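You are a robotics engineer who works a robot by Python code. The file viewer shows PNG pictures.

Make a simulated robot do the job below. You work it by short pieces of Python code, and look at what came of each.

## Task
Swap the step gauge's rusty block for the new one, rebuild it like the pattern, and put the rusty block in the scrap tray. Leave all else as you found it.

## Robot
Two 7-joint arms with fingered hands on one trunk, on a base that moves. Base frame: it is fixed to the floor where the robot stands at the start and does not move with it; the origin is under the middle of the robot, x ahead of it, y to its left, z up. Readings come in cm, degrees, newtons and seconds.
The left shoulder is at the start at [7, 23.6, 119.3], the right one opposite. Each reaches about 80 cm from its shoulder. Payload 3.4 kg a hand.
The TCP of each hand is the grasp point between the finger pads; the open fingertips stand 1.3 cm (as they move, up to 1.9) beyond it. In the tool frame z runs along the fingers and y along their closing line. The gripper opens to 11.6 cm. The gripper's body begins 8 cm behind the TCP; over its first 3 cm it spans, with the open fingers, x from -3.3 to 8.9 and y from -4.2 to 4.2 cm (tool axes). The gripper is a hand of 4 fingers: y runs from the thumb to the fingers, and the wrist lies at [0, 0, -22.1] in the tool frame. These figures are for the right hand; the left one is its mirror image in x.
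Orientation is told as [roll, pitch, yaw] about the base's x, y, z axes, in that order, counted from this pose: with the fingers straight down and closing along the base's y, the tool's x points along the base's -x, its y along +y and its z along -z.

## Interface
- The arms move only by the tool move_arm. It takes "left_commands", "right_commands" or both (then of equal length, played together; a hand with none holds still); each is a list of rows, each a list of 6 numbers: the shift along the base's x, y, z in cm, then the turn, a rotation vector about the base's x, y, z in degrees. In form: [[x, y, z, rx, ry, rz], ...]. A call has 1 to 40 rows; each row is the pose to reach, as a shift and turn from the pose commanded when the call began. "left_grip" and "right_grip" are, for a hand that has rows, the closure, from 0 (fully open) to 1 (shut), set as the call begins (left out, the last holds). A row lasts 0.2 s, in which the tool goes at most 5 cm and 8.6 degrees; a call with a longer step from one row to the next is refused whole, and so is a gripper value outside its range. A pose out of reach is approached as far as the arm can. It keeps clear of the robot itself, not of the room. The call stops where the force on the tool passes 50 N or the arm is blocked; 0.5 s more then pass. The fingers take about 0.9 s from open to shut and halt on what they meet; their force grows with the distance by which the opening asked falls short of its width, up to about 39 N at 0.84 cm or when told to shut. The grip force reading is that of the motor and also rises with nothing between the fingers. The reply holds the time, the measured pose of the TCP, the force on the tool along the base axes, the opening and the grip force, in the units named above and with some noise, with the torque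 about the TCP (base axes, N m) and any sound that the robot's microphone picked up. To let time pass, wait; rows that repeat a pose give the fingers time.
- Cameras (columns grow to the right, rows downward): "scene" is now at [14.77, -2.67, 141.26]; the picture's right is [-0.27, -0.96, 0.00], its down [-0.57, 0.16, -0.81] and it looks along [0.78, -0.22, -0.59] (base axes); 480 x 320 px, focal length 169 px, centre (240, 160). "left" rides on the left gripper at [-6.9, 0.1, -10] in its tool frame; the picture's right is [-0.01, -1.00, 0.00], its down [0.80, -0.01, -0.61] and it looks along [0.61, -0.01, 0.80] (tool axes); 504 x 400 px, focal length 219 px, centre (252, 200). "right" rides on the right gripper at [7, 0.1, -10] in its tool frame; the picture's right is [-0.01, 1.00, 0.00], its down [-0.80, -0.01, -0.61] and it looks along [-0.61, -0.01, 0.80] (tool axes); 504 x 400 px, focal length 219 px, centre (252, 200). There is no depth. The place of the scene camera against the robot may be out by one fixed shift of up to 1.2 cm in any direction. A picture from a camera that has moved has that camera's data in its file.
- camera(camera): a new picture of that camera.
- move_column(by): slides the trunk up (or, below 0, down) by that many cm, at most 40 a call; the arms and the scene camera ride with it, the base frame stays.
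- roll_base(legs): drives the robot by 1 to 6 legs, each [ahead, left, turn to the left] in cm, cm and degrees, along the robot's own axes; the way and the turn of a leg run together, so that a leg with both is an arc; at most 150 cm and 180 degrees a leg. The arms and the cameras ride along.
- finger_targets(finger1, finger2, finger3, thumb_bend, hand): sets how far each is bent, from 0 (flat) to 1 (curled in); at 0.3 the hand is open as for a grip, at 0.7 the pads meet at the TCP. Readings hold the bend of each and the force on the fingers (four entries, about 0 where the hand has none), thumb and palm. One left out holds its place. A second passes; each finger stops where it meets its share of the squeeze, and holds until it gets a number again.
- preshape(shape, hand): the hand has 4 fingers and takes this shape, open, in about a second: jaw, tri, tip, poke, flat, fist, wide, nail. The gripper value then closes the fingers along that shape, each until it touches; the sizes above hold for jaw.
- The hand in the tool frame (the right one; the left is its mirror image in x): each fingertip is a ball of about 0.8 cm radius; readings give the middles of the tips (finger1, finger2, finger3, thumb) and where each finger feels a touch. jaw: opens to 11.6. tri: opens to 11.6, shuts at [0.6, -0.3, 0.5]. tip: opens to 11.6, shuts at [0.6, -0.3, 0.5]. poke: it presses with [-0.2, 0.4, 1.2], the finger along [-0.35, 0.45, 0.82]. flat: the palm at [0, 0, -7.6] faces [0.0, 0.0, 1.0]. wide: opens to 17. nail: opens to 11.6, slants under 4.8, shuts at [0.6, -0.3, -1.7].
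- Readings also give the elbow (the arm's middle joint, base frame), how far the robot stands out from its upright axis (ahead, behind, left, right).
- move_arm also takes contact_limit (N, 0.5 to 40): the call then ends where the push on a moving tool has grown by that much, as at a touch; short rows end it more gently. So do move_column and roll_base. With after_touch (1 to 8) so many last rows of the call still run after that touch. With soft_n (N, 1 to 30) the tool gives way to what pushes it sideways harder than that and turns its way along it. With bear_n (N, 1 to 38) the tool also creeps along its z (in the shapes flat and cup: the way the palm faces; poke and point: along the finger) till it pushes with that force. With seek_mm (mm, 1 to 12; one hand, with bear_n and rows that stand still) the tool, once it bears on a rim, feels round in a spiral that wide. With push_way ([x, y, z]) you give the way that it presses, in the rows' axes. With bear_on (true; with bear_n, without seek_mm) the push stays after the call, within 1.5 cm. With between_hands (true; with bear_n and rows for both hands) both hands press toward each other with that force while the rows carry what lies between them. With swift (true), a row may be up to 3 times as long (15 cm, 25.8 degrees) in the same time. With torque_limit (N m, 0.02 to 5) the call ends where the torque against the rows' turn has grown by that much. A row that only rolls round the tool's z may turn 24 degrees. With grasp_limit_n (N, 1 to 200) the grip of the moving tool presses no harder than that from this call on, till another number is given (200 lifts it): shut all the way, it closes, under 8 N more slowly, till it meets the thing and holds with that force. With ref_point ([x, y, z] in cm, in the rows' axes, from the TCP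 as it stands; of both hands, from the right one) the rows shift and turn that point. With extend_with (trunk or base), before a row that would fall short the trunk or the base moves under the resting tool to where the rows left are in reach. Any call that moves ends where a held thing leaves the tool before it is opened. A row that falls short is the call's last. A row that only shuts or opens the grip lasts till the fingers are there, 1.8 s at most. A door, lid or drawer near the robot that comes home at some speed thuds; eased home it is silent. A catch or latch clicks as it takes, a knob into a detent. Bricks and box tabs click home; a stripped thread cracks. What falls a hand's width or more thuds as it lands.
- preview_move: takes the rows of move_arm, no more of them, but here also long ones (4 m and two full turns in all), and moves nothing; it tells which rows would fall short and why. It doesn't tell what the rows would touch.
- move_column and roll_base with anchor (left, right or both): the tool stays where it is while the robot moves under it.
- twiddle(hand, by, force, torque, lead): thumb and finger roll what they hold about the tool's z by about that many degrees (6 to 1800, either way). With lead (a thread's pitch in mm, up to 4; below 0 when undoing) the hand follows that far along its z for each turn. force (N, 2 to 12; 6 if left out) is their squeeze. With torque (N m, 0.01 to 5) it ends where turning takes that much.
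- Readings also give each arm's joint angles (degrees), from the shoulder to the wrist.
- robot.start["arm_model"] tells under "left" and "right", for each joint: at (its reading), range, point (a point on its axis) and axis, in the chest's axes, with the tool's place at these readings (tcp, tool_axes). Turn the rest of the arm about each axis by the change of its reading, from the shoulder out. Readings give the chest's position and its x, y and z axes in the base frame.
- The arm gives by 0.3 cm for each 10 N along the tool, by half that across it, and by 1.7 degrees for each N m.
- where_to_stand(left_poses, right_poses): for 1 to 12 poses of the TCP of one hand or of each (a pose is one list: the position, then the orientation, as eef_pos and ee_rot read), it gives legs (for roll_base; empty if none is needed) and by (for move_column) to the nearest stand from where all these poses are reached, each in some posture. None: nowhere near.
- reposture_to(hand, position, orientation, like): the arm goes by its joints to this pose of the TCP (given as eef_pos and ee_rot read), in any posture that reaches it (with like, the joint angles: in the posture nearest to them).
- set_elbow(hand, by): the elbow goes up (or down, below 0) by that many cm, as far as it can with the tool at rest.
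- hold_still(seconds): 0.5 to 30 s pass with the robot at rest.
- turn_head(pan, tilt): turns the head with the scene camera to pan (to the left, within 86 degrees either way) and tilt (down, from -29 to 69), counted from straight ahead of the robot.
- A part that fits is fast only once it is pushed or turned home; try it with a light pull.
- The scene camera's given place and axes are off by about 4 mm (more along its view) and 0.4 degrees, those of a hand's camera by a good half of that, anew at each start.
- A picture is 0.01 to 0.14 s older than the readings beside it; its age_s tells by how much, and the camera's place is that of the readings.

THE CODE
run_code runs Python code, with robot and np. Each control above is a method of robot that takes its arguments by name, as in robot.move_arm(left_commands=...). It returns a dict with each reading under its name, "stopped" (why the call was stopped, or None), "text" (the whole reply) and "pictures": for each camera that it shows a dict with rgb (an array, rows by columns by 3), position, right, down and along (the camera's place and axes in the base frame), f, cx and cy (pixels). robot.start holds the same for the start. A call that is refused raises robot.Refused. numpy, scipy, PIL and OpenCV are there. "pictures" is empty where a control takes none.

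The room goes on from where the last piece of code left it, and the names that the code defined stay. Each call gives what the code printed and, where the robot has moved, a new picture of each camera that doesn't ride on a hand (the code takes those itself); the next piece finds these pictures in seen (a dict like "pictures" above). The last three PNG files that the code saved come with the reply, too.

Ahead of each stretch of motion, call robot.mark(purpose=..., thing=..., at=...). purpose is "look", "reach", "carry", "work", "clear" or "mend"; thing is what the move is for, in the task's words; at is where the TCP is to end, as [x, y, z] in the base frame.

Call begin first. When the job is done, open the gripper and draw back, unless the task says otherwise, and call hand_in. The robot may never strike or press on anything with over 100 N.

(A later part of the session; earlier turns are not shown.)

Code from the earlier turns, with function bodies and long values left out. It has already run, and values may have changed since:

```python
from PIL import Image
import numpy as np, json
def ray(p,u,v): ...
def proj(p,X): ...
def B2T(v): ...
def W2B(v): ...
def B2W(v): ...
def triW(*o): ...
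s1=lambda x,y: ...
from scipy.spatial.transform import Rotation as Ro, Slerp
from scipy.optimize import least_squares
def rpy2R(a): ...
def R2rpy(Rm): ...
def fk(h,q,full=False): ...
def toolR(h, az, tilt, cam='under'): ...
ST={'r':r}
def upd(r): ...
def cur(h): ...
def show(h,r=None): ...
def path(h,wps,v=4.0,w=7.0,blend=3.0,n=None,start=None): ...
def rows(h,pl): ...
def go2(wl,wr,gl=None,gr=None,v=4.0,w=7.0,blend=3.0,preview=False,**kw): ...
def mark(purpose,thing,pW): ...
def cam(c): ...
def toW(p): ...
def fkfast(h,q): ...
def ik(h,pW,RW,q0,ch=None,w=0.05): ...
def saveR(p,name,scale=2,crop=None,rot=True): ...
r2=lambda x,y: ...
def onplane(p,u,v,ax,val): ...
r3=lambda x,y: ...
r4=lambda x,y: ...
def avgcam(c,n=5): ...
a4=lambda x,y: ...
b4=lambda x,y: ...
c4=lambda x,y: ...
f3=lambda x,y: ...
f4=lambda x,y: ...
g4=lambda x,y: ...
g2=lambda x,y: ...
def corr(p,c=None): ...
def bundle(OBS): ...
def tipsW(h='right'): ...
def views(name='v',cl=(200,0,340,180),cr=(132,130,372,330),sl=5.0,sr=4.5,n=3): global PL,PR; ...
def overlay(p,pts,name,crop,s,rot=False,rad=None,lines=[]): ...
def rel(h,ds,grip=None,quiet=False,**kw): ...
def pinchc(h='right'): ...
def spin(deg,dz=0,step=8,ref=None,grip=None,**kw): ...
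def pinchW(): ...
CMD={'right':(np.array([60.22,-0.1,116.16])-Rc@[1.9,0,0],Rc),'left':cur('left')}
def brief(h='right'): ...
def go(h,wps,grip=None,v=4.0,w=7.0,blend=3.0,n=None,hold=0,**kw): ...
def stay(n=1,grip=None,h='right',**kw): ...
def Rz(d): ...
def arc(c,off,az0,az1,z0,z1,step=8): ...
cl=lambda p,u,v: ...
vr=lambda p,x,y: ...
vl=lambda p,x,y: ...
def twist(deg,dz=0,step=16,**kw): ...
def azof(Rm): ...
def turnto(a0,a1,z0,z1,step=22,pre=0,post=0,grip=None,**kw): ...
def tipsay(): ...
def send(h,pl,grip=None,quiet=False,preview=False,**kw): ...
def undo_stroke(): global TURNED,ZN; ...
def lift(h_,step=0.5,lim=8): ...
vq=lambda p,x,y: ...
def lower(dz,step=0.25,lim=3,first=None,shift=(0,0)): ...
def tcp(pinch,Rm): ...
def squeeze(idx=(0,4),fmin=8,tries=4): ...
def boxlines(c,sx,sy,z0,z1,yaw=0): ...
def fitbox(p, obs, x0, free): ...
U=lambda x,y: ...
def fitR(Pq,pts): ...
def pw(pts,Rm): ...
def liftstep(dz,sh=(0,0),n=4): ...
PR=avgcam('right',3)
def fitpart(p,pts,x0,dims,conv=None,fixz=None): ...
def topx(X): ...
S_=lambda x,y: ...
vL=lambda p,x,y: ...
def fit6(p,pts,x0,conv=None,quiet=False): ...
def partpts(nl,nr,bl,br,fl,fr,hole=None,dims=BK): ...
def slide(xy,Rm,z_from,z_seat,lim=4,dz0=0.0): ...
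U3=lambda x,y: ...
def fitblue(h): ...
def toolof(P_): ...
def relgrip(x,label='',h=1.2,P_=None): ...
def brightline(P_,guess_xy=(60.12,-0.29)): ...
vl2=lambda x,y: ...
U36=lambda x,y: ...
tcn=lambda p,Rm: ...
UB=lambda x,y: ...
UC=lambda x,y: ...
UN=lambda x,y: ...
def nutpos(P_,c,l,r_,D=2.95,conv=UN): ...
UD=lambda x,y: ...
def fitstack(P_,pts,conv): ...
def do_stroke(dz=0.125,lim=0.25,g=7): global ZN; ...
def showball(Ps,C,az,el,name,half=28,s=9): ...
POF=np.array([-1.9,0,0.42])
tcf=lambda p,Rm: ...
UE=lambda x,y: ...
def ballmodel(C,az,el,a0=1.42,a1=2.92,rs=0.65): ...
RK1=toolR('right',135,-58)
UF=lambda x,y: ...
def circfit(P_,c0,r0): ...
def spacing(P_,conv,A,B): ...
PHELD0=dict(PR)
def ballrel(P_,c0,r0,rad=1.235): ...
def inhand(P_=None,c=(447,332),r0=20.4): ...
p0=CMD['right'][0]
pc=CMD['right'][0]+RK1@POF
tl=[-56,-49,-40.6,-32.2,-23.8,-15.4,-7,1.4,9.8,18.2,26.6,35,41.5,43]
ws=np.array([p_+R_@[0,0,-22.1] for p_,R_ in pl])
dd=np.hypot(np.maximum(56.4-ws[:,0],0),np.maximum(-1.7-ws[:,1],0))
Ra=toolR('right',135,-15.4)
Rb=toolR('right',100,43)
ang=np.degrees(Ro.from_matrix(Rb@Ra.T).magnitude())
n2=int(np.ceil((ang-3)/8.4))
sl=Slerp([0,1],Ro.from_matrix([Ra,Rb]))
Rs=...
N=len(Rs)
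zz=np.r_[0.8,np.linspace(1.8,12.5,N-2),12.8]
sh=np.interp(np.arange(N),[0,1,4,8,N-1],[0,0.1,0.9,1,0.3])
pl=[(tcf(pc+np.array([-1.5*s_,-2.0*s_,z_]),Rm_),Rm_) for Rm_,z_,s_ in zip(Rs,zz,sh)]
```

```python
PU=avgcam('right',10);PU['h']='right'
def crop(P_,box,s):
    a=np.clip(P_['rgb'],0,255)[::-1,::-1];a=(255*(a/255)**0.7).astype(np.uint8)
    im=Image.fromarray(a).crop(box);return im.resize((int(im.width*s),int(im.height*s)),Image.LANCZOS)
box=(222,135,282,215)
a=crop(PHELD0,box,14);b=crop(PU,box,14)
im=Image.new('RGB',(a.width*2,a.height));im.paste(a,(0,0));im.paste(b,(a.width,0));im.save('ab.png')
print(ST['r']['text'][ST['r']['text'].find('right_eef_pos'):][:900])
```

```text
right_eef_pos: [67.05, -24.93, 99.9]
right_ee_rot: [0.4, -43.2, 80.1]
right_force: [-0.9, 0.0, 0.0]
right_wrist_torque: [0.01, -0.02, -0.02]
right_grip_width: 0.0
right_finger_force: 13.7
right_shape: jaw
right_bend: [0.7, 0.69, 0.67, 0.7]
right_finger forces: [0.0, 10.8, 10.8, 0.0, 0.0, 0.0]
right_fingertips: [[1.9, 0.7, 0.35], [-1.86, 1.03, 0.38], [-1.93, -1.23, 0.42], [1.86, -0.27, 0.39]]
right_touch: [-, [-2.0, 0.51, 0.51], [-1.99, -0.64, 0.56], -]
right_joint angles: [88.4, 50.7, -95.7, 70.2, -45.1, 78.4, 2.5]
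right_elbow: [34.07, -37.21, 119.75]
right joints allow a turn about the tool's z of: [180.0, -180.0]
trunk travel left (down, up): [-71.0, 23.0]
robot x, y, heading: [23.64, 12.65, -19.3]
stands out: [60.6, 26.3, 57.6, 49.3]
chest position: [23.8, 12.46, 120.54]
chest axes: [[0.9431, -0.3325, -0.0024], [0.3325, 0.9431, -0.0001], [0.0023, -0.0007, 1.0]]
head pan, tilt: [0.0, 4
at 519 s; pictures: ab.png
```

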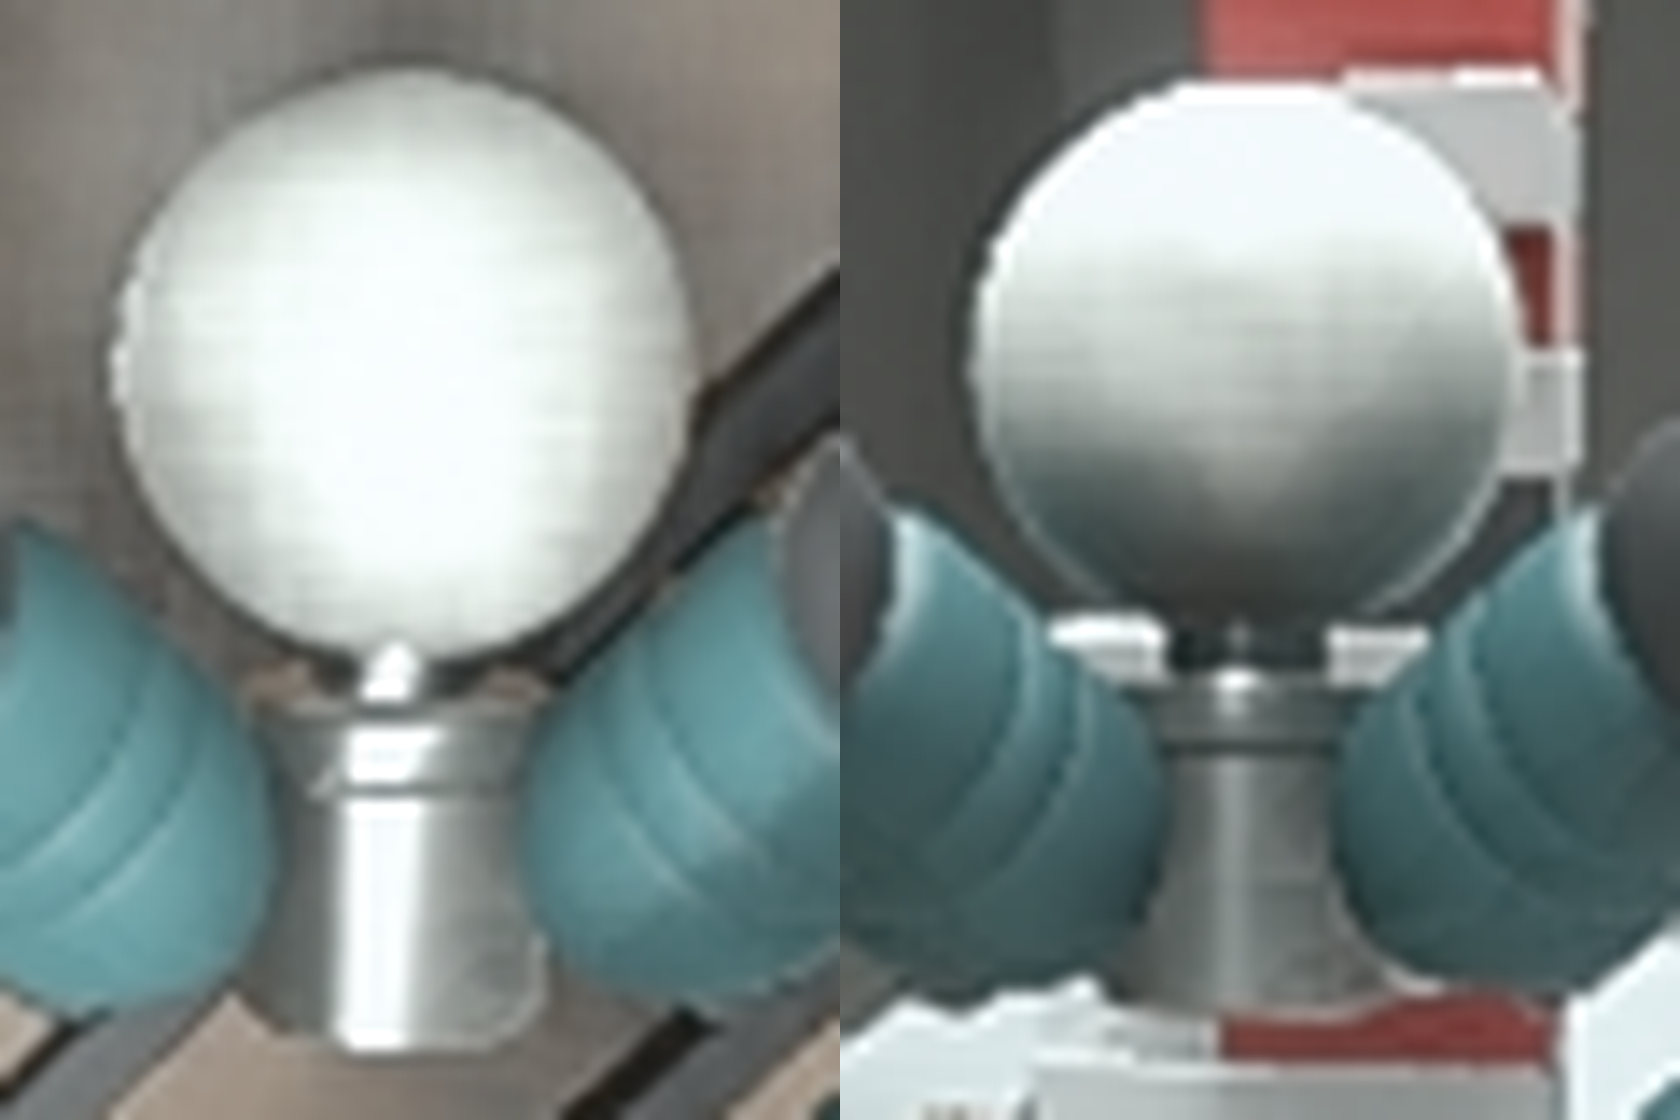

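```python
p0,Ra=CMD['right'];pc=p0+Ra@POF
Rb=toolR('right',150,-42);ang=np.degrees(Ro.from_matrix(Rb@Ra.T).magnitude());N=int(np.ceil(ang/8.45));print(ang,N)
sl=Slerp([0,1],Ro.from_matrix([Ra,Rb]))
zs=np.interp(np.arange(1,N+1)/N*12,np.arange(1,13),[97.8,94.0,91.3,90.3,89.8,89.5,89.35,89.2,89.1,89.0,88.85,88.7])
end=np.array([61.5,-23.0]);pl=[]
for k in range(1,N+1):
    Rm_=sl(k/N).as_matrix();u=min(1,k/7);xy=pc[:2]+(end-pc[:2])*u
    P_=np.array([xy[0],xy[1],zs[k-1]]);pl.append((tcf(P_,Rm_),Rm_))
    print(k,np.round(P_,1),'idle low %.1f'%((P_+Rm_@[3.8,0,0])[2]-0.95-0.5*abs(Rm_[2,1])),'cam low %.1f'%((pl[-1][0]+Rm_@[8.9,0,-8])[2]),'roll %.2f'%Rm_[2,1], 'step %.1f'%np.linalg.norm(pl[-1][0]-(pl[-2][0] if k>1 else p0)))
print(send('right',pl,preview=True))
```

```text
96.14338750577109 12
1 [ 61.5 -19.2  97.8] idle low 94.6 cam low 98.2 roll -0.05 step 3.0
2 [ 61.5 -19.8  94. ] idle low 91.1 cam low 96.0 roll -0.09 step 3.6
3 [ 61.5 -20.5  91.3] idle low 88.9 cam low 94.9 roll -0.13 step 2.6
4 [ 61.5 -21.1  90.3] idle low 88.3 cam low 95.5 roll -0.15 step 1.0
5 [ 61.5 -21.7  89.8] idle low 88.3 cam low 96.6 roll -0.17 step 0.6
6 [ 61.5 -22.4  89.5] idle low 88.4 cam low 97.7 roll -0.17 step 0.6
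7 [ 61.5 -23.   89.4] idle low 88.8 cam low 98.9 roll -0.17 step 0.5
8 [ 61.5 -23.   89.2] idle low 89.1 cam low 99.9 roll -0.15 step 0.2
9 [ 61.5 -23.   89.1] idle low 89.5 cam low 100.8 roll -0.13 step 0.2
10 [ 61.5 -23.   89. ] idle low 89.8 cam low 101.5 roll -0.09 step 0.2
11 [ 61.5 -23.   88.8] idle low 90.1 cam low 101.9 roll -0.05 step 0.2
12 [ 61.5 -23.   88.7] idle low 90.3 cam low 102.2 roll -0.00 step 0.2
every row is in reach
True
at 519 s; pictures: scene
```

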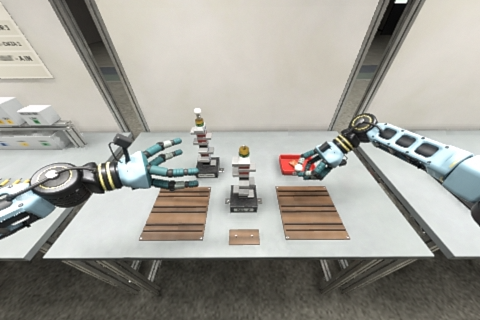

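```python
mark('mend','ball',pl[-1][0])
r=send('right',pl,grip=1,grasp_limit_n=4)
views('v',cl=(255,110,365,220),sl=8,cr=(152,90,352,290),sr=4.5);tipsay()
```

```text
t 521.7 p [ 62.4  -23.63  90.25] err [-0.08 -0.06 -0.03] [ 0.1  0.1 -0.5] F [ 1.1  0.5 -0.5] T [ 0.04 -0.02  0.  ] w 0.0 ff [0.0, 2.7, 3.0, 0.2, 0.0, 0.0] q [101, 40, -128, 111, -137, 72, 29]
   tips [[1.87, 0.8, 0.47], [-1.9, 1.1, 0.4], [-1.91, -1.31, 0.42], [1.85, -0.48, 0.32]] touch [None, [-1.9, 0.58, 0.56], [-1.97, -0.72, 0.56], None]
at 522 s; pictures: scene, v.png
```

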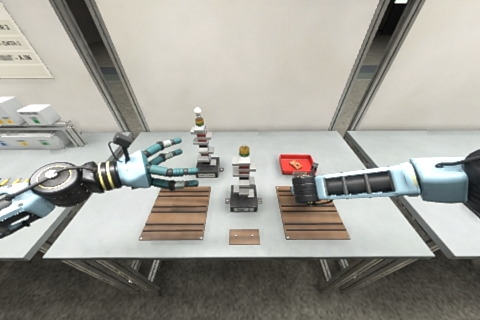

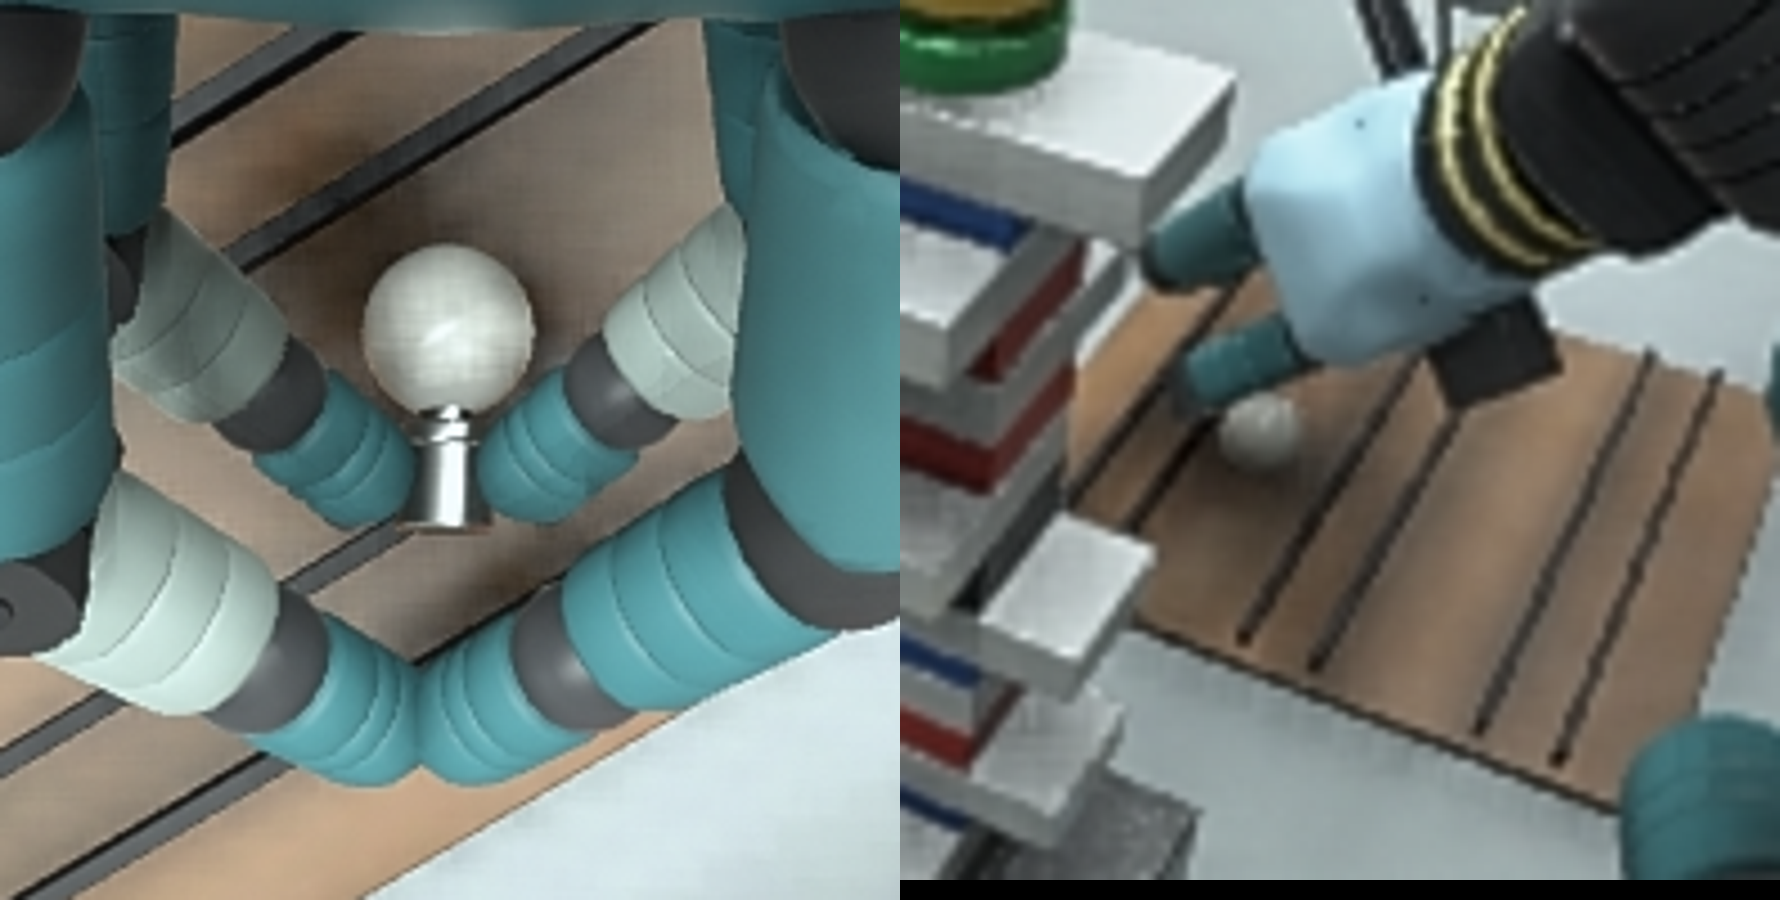

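```python
p0,Rm0=CMD['right']
send('right',[(p0+[0,0,-0.2],Rm0),(p0+[0,0,-0.35],Rm0)],quiet=True)
stay(3,grip=0.70)
views('v',cl=(255,110,365,220),sl=8,cr=(152,90,352,290),sr=4.5);tipsay()
```

```text
t 523.8 p [ 62.47 -23.46  89.92] err [-0.01  0.1  -0.01] [ 0.1  0.2 -0.5] F [ 0.2 -0.2  0.7] T [0.01 0.03 0.  ] w 3.49 ff [0.0, 0.0, 0.1, 0.0, 0.0, 0.0] q [101, 40, -128, 111, -137, 72, 29]
   tips [[1.83, 2.53, 0.49], [-1.8, 2.54, 0.54], [-1.86, -2.49, 0.55], [1.88, -2.48, 0.5]] touch None
at 524 s; pictures: scene, v.png
```

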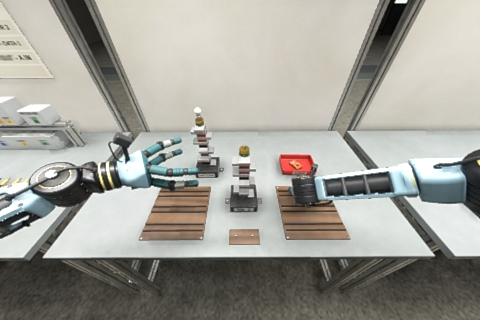

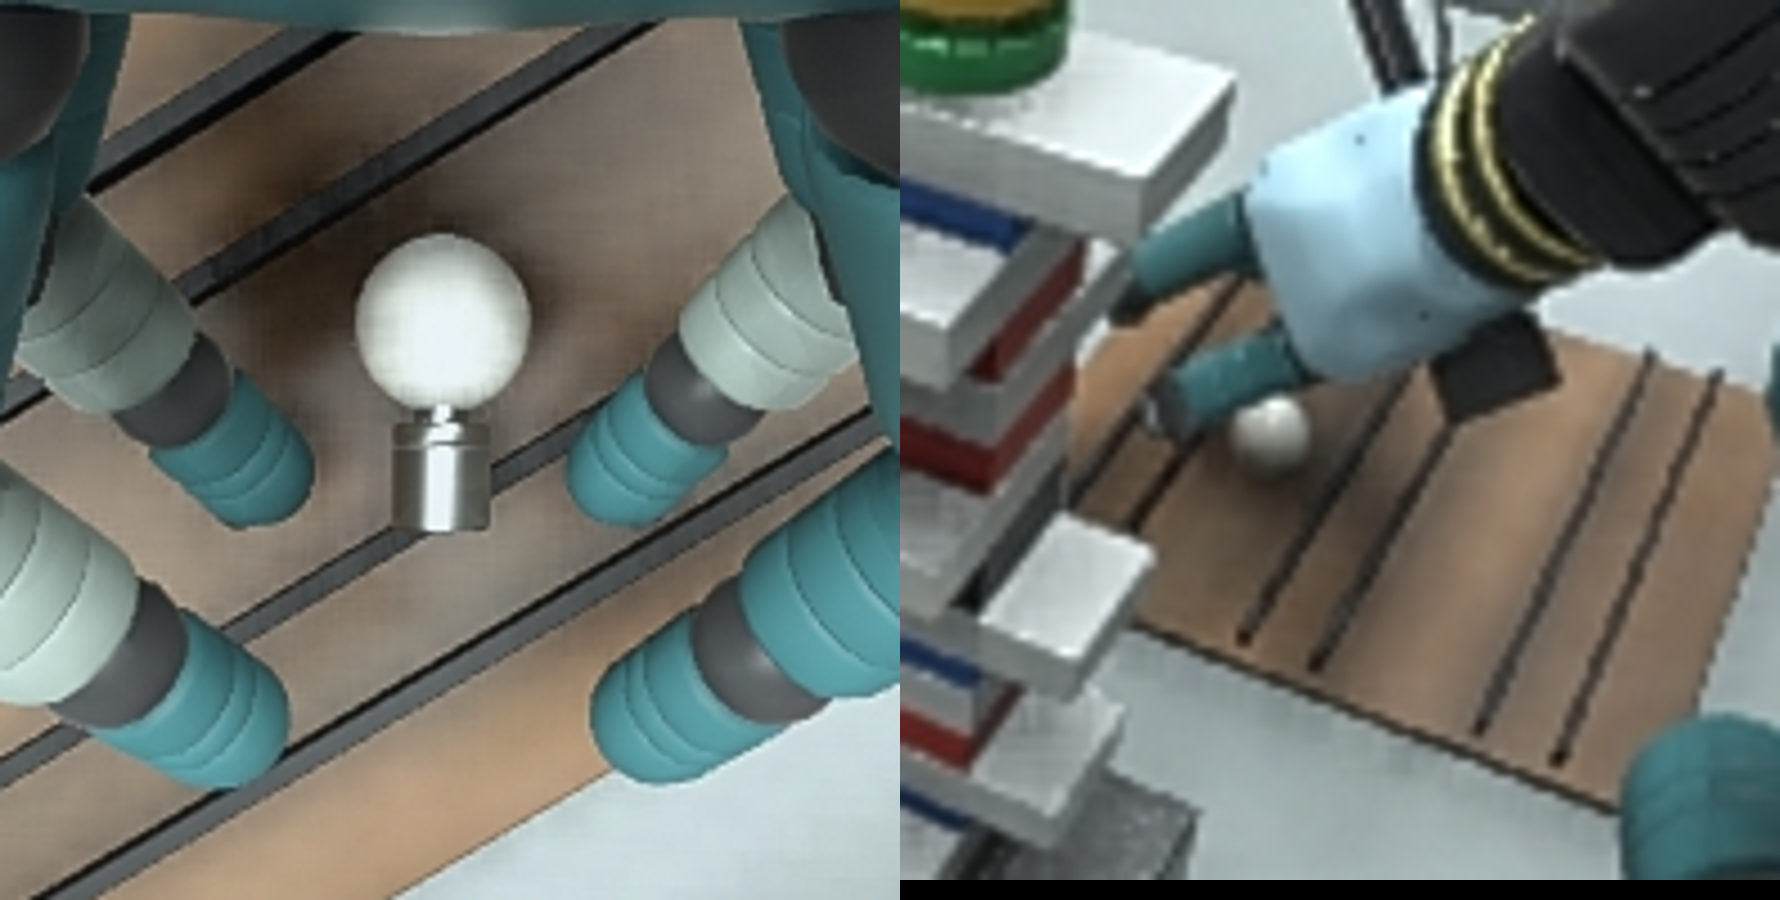

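```python
UG=lambda x,y:(504-(152+x/4.5),400-(90+y/4.5))
X,t,e=ballrel(PR,UG(444,321),19.4);print(X,t,e)
p,Rm=toolof(PR);now=p+Rm@POF;print('pinch',now)
o,d,a,e=circfit(PR,UG(444,321),19.4);Xz=o+d*(87.84-o[2])/d[2];print('on 87.84',Xz)
se=onplane(corr(PR),*UG(440,527),2,88.08);print('sleeve end',se,np.degrees(np.arctan2(*(se-X)[[1,0]])),np.linalg.norm(se-X))
RK2=toolR('right',149.5,-52)
tgt=(X+Xz)/2+RK2@[0,0,0.08];dv=tgt-now;print(dv)
pc=CMD['right'][0]+CMD['right'][1]@POF
pl=[]
for k,kz in ((0.3,0.1),(0.65,0.4),(0.9,0.8),(1,1),(1,1)):
    Rm_=toolR('right',150-0.5*k,-42-10*k);pl.append((tcf(pc+dv*[k,k,kz],Rm_),Rm_))
r=send('right',pl,contact_limit=2.5)
views('v',cl=(255,110,365,220),sl=8,cr=(182,130,322,270),sr=6.5);tipsay()
```

```text
[ 59.5077141  -21.96836696  87.7480218 ] [-1.76784237 -0.00861828 -1.10149888] 0.12630516655076746
pinch [ 61.27296883 -23.01461561  88.1037668 ]
on 87.84 [ 59.51520356 -21.97293731  87.84      ]
sleeve end [ 61.94 -23.46  88.08] -31.519284635369228 2.8724890486641224
[-1.70719216  1.01196782 -0.35900882]
t 525.3 p [ 61.35 -22.9   89.93] err [0.   0.   0.01] [ 0.2 -0.3 -0.2] F [ 0.2 -1.1 -1. ] T [-0.01 -0.01  0.  ] w 3.51 ff [0.0, 0.0, 0.1, 0.1, 0.0, 0.1] q [99, 38, -130, 114, -145, 79, 37]
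  >> stopped in row 4 (right hand): the force on the tool changed by as much as was asked; the commanded pose now lies on the row's line, as far along as the tool got []
   tips [[1.83, 2.53, 0.49], [-1.8, 2.54, 0.54], [-1.93, -2.62, 0.48], [1.88, -2.48, 0.5]] touch None
at 525 s; pictures: scene, v.png
```

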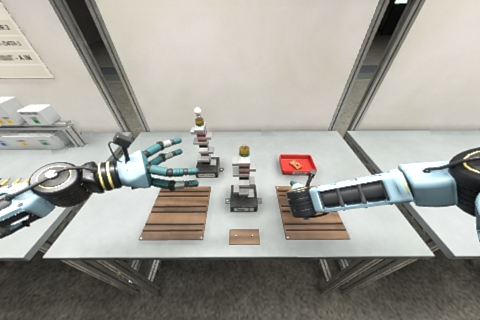

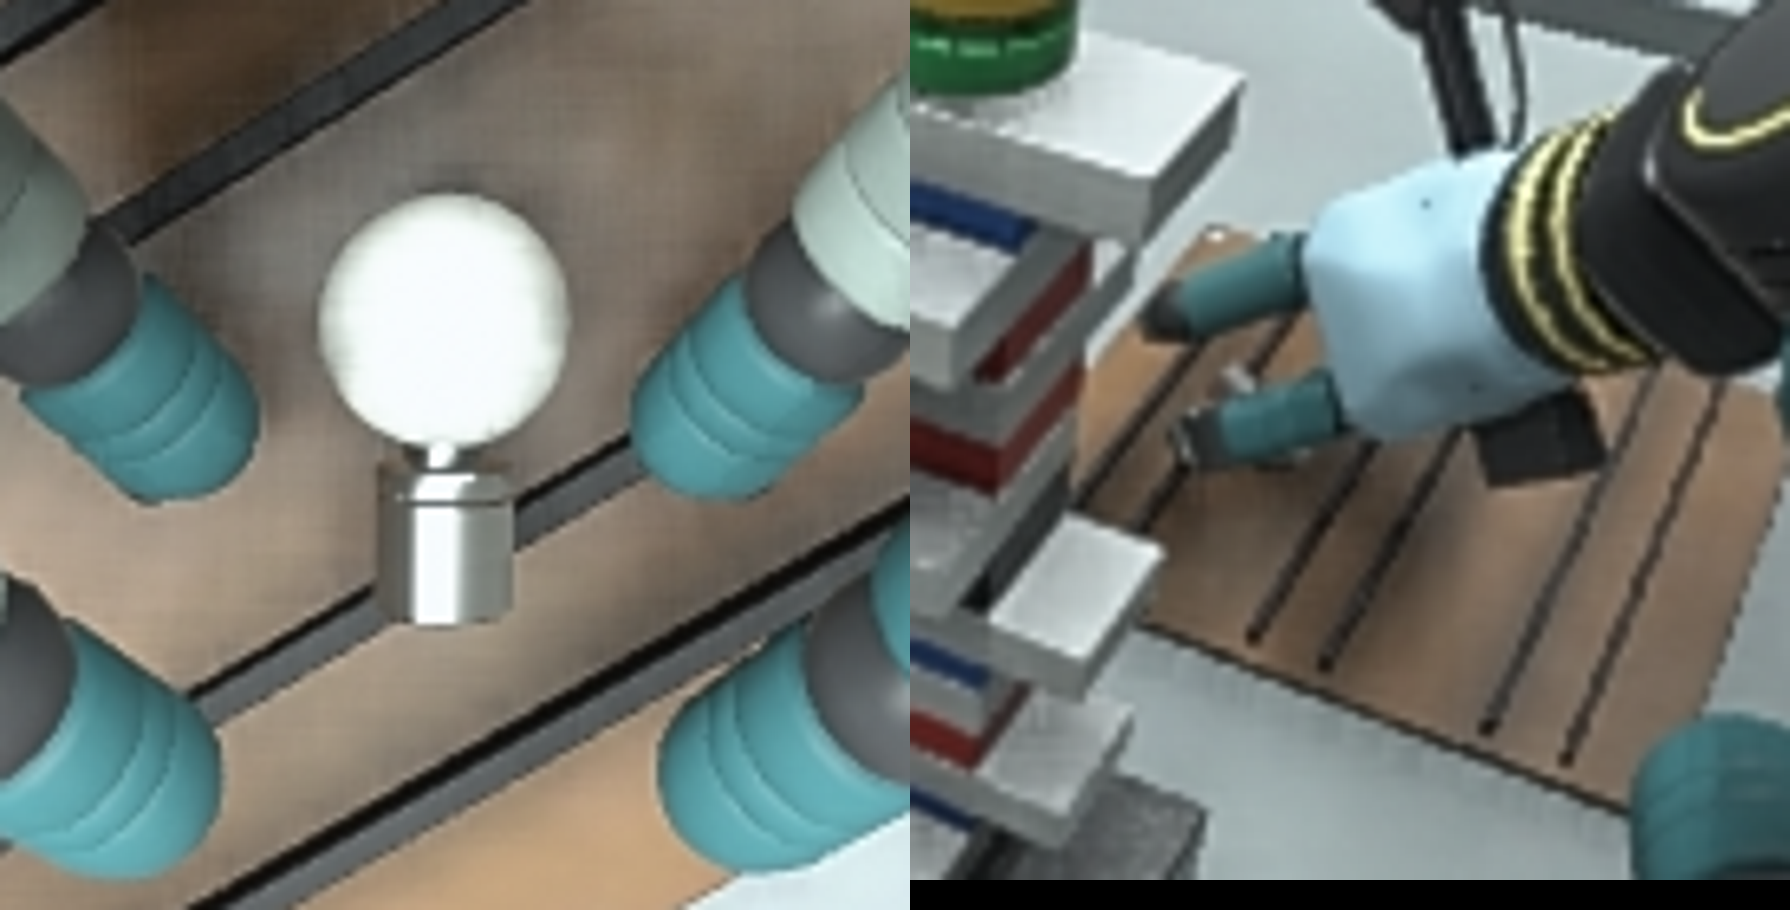

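```python
UH=lambda x,y:(504-(182+x/6.5),400-(130+y/6.5))
X,t,e=ballrel(PR,UH(444,321),19.5);print(X,t,e)
p,Rm=toolof(PR);now=p+Rm@POF;print('pinch',now)
tgt=np.r_[X[:2],(X[2]+87.84)/2]+RK2@[0,0,0.08];dv=tgt-now;print(dv)
pc=CMD['right'][0]+CMD['right'][1]@POF
pl=[(tcf(pc+dv*[k,k,kz]+[0,0,up],RK2),RK2) for k,kz,up in ((0.4,0,0.1),(0.85,0.1,0.05),(1,0.6,0),(1,1,0),(1,1,0))]
r=send('right',pl)
views('v',cl=(255,110,365,220),sl=8,cr=(182,130,322,270),sr=6.5);tipsay()
print(ballrel(PR,UH(444,420),20))
```

```text
[ 59.74560513 -21.9051336   87.8226536 ] [-0.89977157 -0.00835651 -0.40174569] 0.20694117302690873
pinch [ 60.51611557 -22.37368096  88.21996568]
[-0.7161926  0.4365517 -0.4378918]
t 527.1 p [ 60.55 -22.4   89.51] err [ 0.04  0.01 -0.04] [ 0.2 -0.2 -0.1] F [ 0.   0.5 -1.2] T [0.02 0.01 0.02] w 3.51 ff [0.1, 0.0, 0.0, 0.0, 0.1, 0.0] q [97, 35, -131, 115, -149, 83, 41]
   tips [[1.83, 2.53, 0.49], [-1.8, 2.54, 0.54], [-1.9, -2.48, 0.39], [1.88, -2.48, 0.5]] touch None
(array([ 59.6917285 , -21.81981535,  87.76597664]), array([ 0.03087428,  0.02873958, -0.09315968]), np.float64(0.1888244017249353))
at 527 s; pictures: scene, v.png
```

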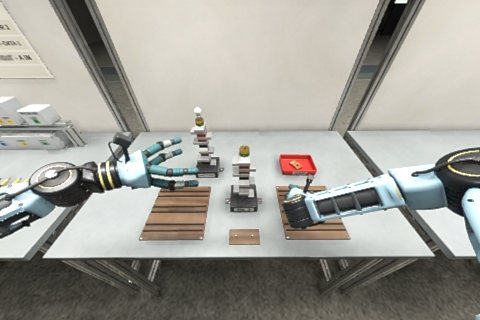

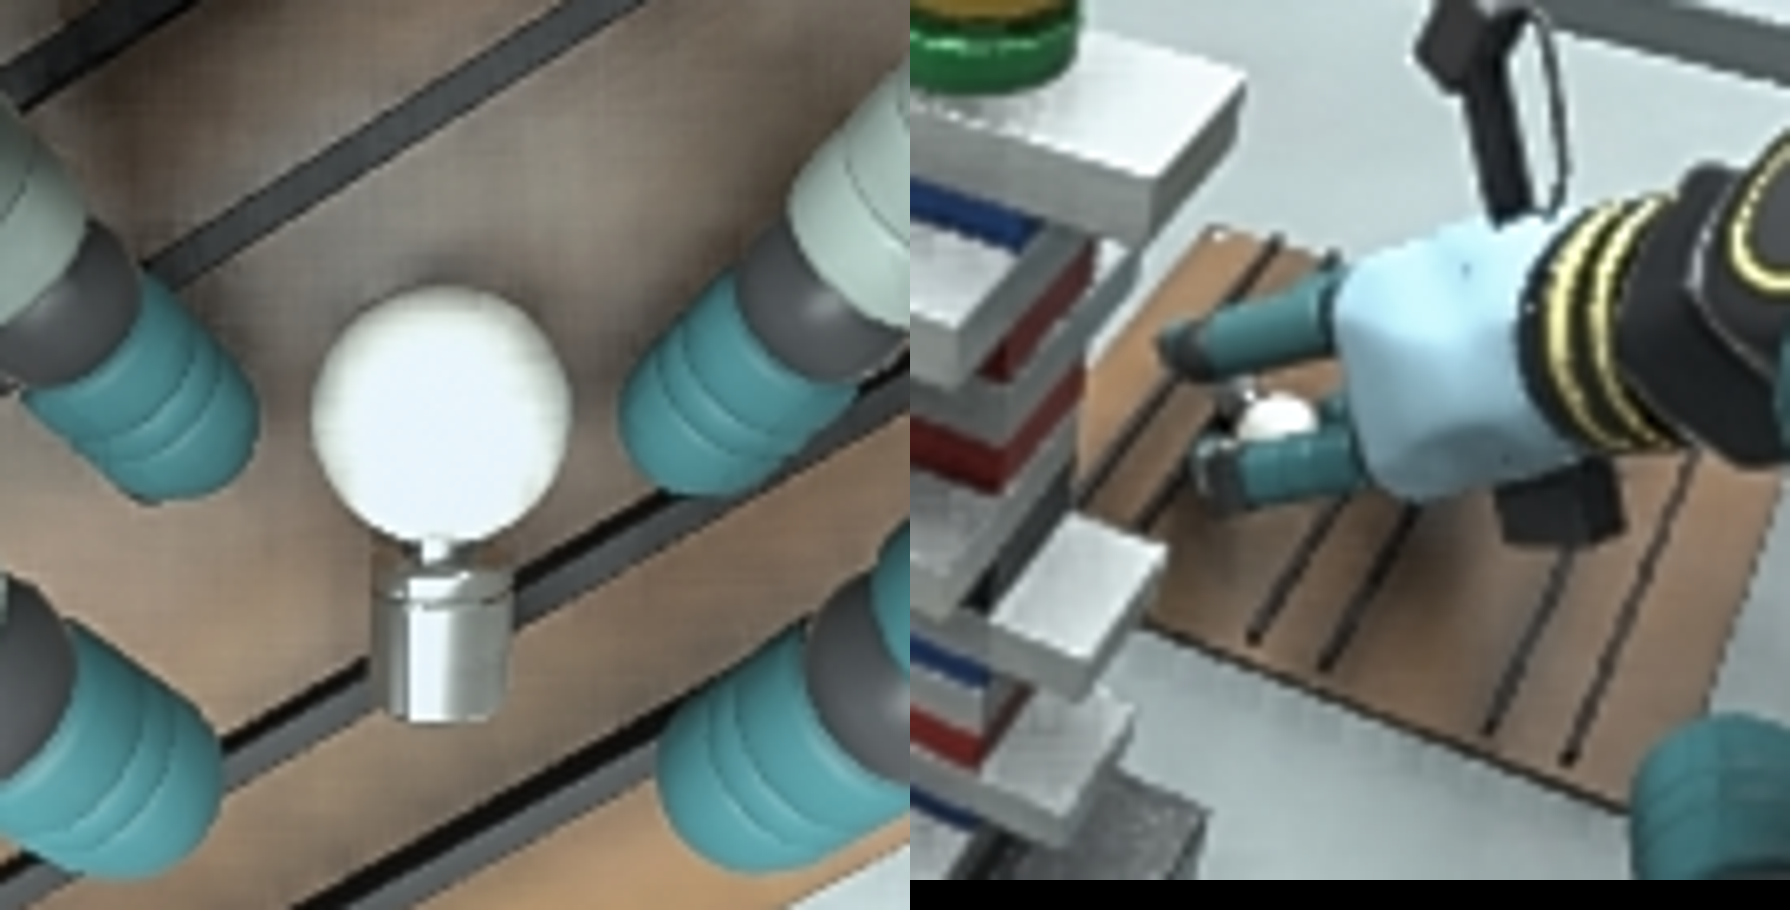

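```python
pc=CMD['right'][0]+RK2@POF
RG=toolR('right',90,16)
Rm1=toolR('right',143,-35);Rm2=toolR('right',112,-2);Rm3=toolR('right',94,13)
wp=[(tcf(pc+[0,0,5],Rm1),Rm1),(tcf((60,-16,107),Rm2),Rm2),(tcf((60.0,-6.5,118),Rm3),Rm3),(tcf((60.05,-0.3,117.35),RG),RG)]
plb=path('right',wp,v=3.6,w=7.8,blend=2.5,start=CMD['right']);print(len(plb))
prev=CMD['right']
for p_,R_ in plb:
    print(np.round(p_+R_@POF,1),'wrist',np.round(p_+R_@[0,0,-22.1],1),round(np.linalg.norm(p_-prev[0]),1),round(np.degrees(Ro.from_matrix(R_@prev[1].T).magnitude()),1));prev=(p_,R_)
if send('right',plb,preview=True):
    mark('reach','ball',CMD['right'][0])
    stay(5,grip=1,grasp_limit_n=4.5)
    print(squeeze(idx=(1,2),fmin=2.5,tries=2));brief()
    views('v',cl=(255,110,365,220),sl=8,cr=(182,130,322,270),sr=6.5);tipsay()
    print(ballrel(PR,UH(444,416),20))
```

```text
16
[ 59.8 -22.   88.8] wrist [ 46.5 -13.8 105.1] 0.9 3.6
[ 59.8 -22.   90.7] wrist [ 48.5 -14.3 108.7] 1.8 7.1
[ 59.8 -21.8  92.7] wrist [ 50.5 -14.9 112.2] 1.9 7.0
[ 59.8 -21.   94.9] wrist [ 52.3 -14.9 115.3] 2.1 7.0
[ 59.8 -20.1  97.2] wrist [ 53.9 -14.9 118.4] 2.3 7.1
[ 59.8 -19.1  99.4] wrist [ 55.5 -15.1 121.3] 2.3 7.1
[ 59.8 -18.1 101.7] wrist [ 57.1 -15.5 124. ] 2.3 7.1
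[ 59.9 -17.2 103.9] wrist [ 58.6 -16.1 126.5] 2.3 7.1
[ 60.  -16.2 106.2] wrist [ 59.9 -16.6 128.8] 2.3 7.0
[ 60.  -14.5 108.7] wrist [ 60.5 -16.4 131.2] 2.8 6.1
[ 60.  -12.3 111.3] wrist [ 60.7 -15.6 133.6] 3.3 5.5
[ 60.  -10.  113.9] wrist [ 60.7 -14.8 135.9] 3.3 5.5
[ 60.   -7.8 116.4] wrist [ 60.6 -13.9 138.1] 3.3 5.4
[ 60.   -5.1 117.7] wrist [ 60.4 -12.2 139.1] 2.9 4.2
[ 60.   -1.9 117.5] wrist [ 60.2  -9.7 138.8] 3.2 2.8
[ 60.   -0.3 117.4] wrist [ 60.   -8.3 138.5] 1.6 1.3
every row is in reach
t 530.0 p [ 60.49 -22.56  89.44] err [-0.02 -0.16 -0.11] [ 0.2 -0.2 -0.1] F [-0.1  0.1  0.1] T [0.02 0.01 0.  ] w 0.34 ff [0.1, 3.6, 3.6, 0.0, 0.1, 0.0] q [97, 36, -131, 115, -150, 83, 41]
True
t 530.0 p [ 60.49 -22.56  89.44] err [-0.02 -0.16 -0.11] [ 0.2 -0.2 -0.1] F [-0.1  0.1  0.1] T [0.02 0.01 0.  ] w 0.34 ff [0.1, 3.6, 3.6, 0.0, 0.1, 0.0] q [97, 36, -131, 115, -150, 83, 41]
   tips [[1.93, 0.8, 0.55], [-1.89, 1.74, 0.46], [-1.9, -1.9, 0.42], [1.9, -0.46, 0.49]] touch [None, [-1.92, 1.16, 0.44], [-1.93, -1.34, 0.35], None]
(array([ 59.71605418, -21.79945357,  87.83676574]), array([ 0.02091943, -0.04307757, -0.27259087]), np.float64(0.17261173394192778))
at 530 s; pictures: scene, v.png
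```

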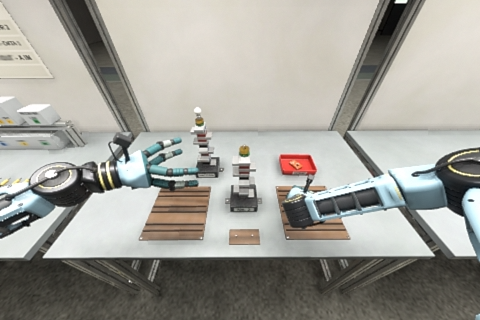

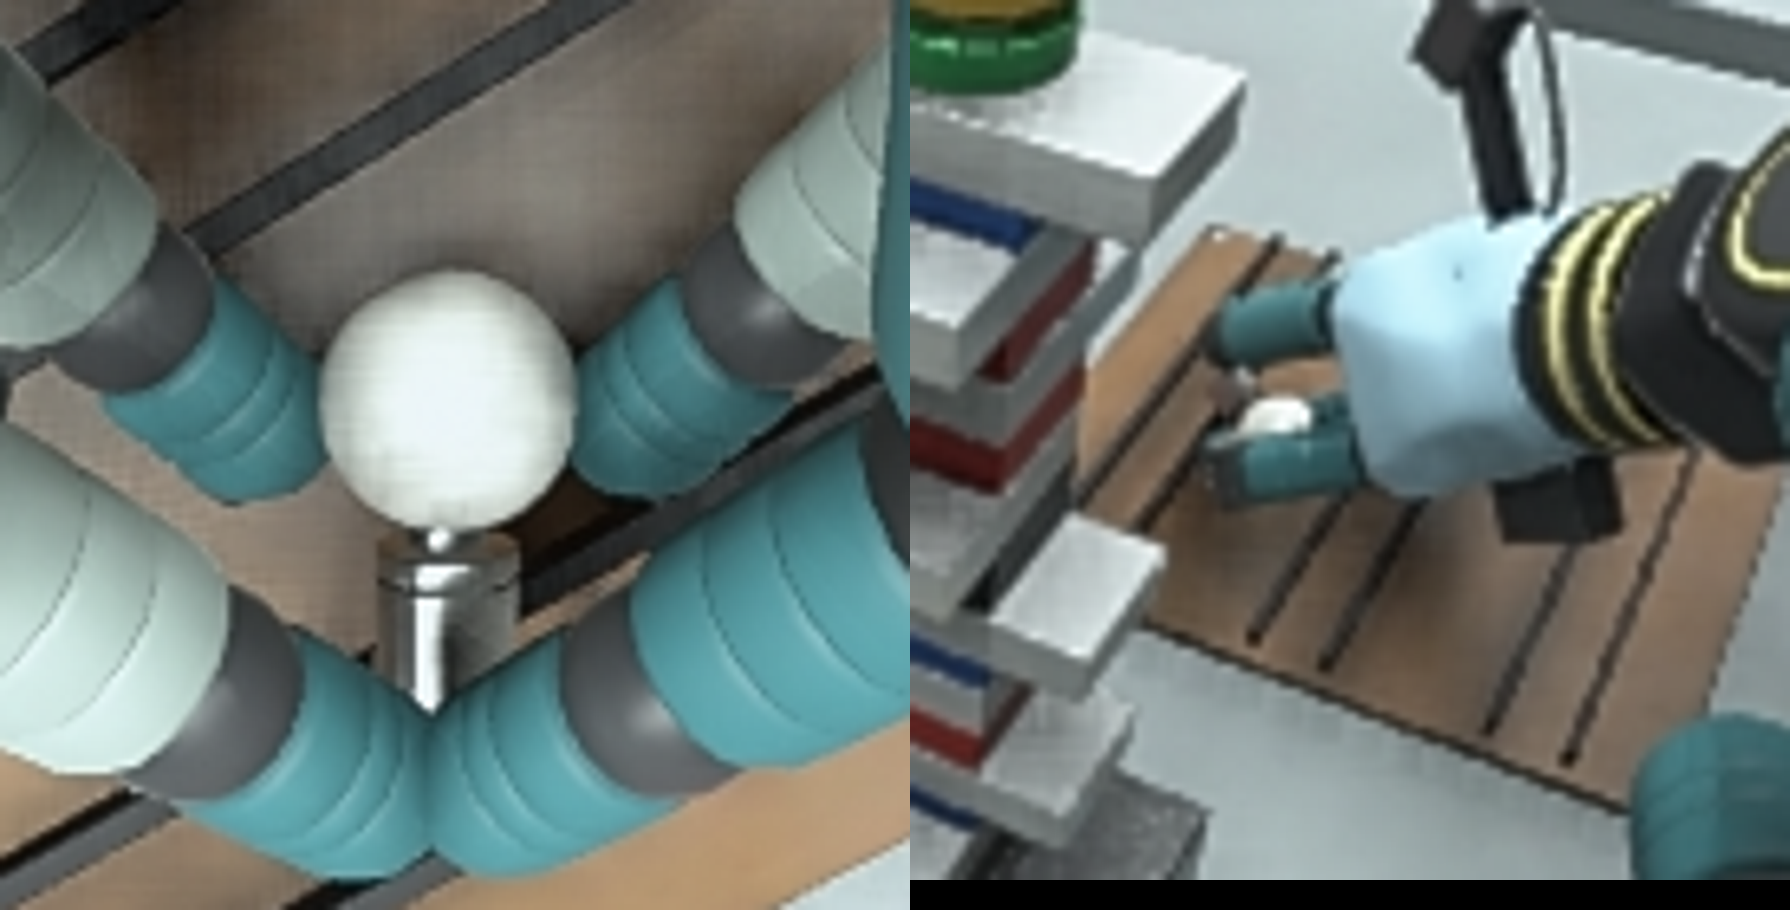

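```python
mark('carry','ball',tcf((60.05,-0.3,115.7),RG))
r=send('right',plb)
views('v',cl=(230,35,300,115),sl=11,cr=(192,150,312,290),sr=6.5);tipsay()
```

```text
t 533.7 p [ 60.09  -2.44 117.12] err [ 0.04 -0.2  -0.11] [-0.2  0.3 -0.4] F [-0.2  0.  -0.2] T [ 0.03 -0.01  0.03] w 0.34 ff [0.0, 3.4, 3.5, 0.1, 0.0, 0.1] q [114, 21, -92, 72, -61, 90, 54]
   tips [[1.93, 0.8, 0.55], [-1.89, 1.74, 0.46], [-1.9, -1.9, 0.42], [1.9, -0.46, 0.49]] touch [None, [-1.89, 1.22, 0.37], [-1.83, -1.31, 0.42], None]
at 534 s; pictures: scene, v.png
```

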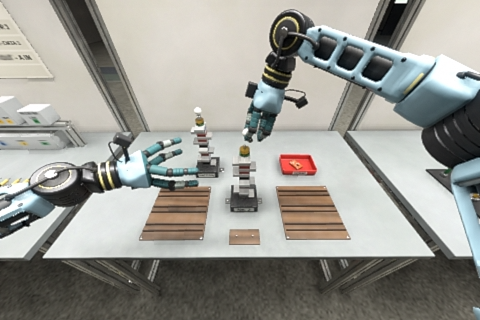

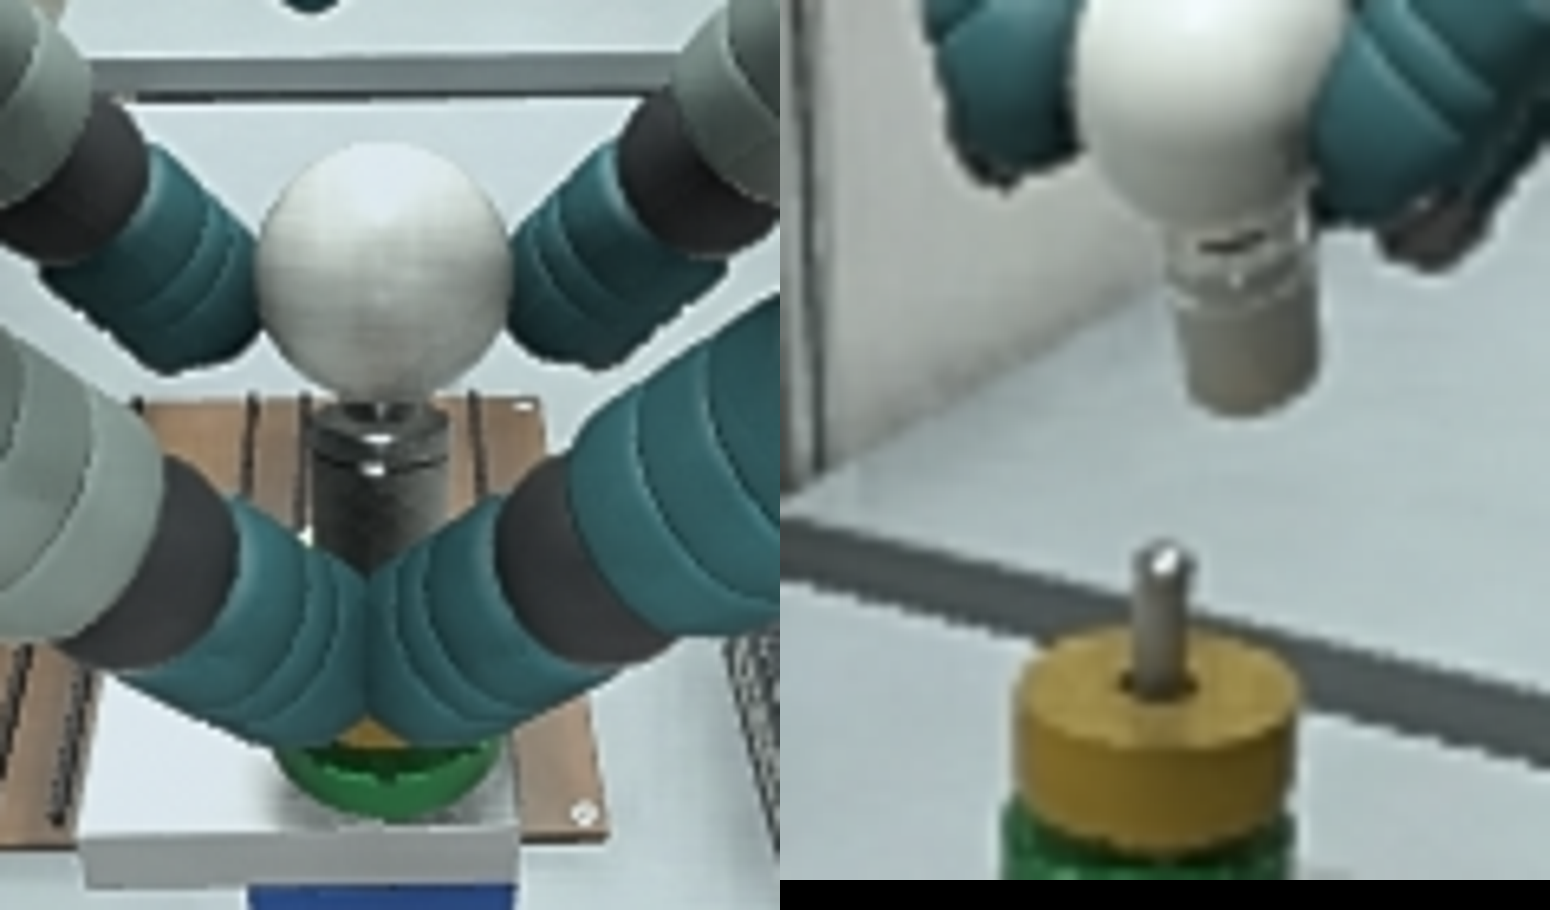

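```python
UI=lambda x,y:(504-(192+x/6.5),400-(150+y/6.5))
PR=avgcam('right',6);PR['h']='right';PL=avgcam('left',6);PL['h']='left';SC=avgcam('scene',6)
def circ3(P_,pts,conv,rad=1.235):
    q=corr(P_);rays=np.array([ray(q,*conv(*uv))[1] for uv in pts]);d0=rays.mean(0);d0/=np.linalg.norm(d0)
    s=least_squares(lambda x:np.r_[(np.arccos(rays@(x[:3]/np.linalg.norm(x[:3])))-x[3])*219,np.linalg.norm(x[:3])-1],np.r_[d0,0.08]);d=s.x[:3]/np.linalg.norm(s.x[:3])
    return q['position']+d*rad/np.sin(s.x[3]),np.round(s.fun,2)
Cg,res=circ3(PR,[(385,141),(256,272),(514,272),(294,180),(476,180),(297,366),(474,364)],UI);print(Cg,res)
p,Rm=toolof(PR);print('rel',Rm.T@(Cg-p)-POF,'pinch',p+Rm@POF)
def show3(C,az,el,post,name='b.png'):
    pts,ln=ballmodel(C,az,el,1.42,2.93,0.69);pts=[(C,1.235)]
    th=np.linspace(0,2*np.pi,30)
    ln=ln+[[np.array([post[0]+r_*np.cos(t),post[1]+r_*np.sin(t),z]) for t in th] for r_,z in ((0.29,113.6),(1.475,112.3),(1.57,110.0))]
    a=overlay(PR,pts,None,(217,160,287,290),7,rot=True,lines=ln);b=overlay(PL,pts,None,(240,25,290,125),9.1,lines=ln)
    u=proj(SC,C);cr=(int(u[0])-12,int(u[1])-9,int(u[0])+12,int(u[1])+26)
    c=Image.fromarray(SC['rgb'].astype(np.uint8)).crop(cr).resize((24*26,35*26),Image.BICUBIC)
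    im=Image.new('RGB',(a.width+b.width+c.width,910));im.paste(a,(0,0));im.paste(b,(a.width,0));im.paste(c,(a.width+b.width,0));im.save(name)
show3(Cg,-90,-68,(60.14,-0.05))
```

```text
[ 60.15555486  -0.57687967 117.4417615 ] [ 0.12 -0.02  0.02 -0.08 -0.05  0.06 -0.03 -0.  ]
rel [-0.03982459 -0.05115458 -0.22370773] pinch [ 60.10373549  -0.55385515 117.21572054]
at 534 s; pictures: b.png
```

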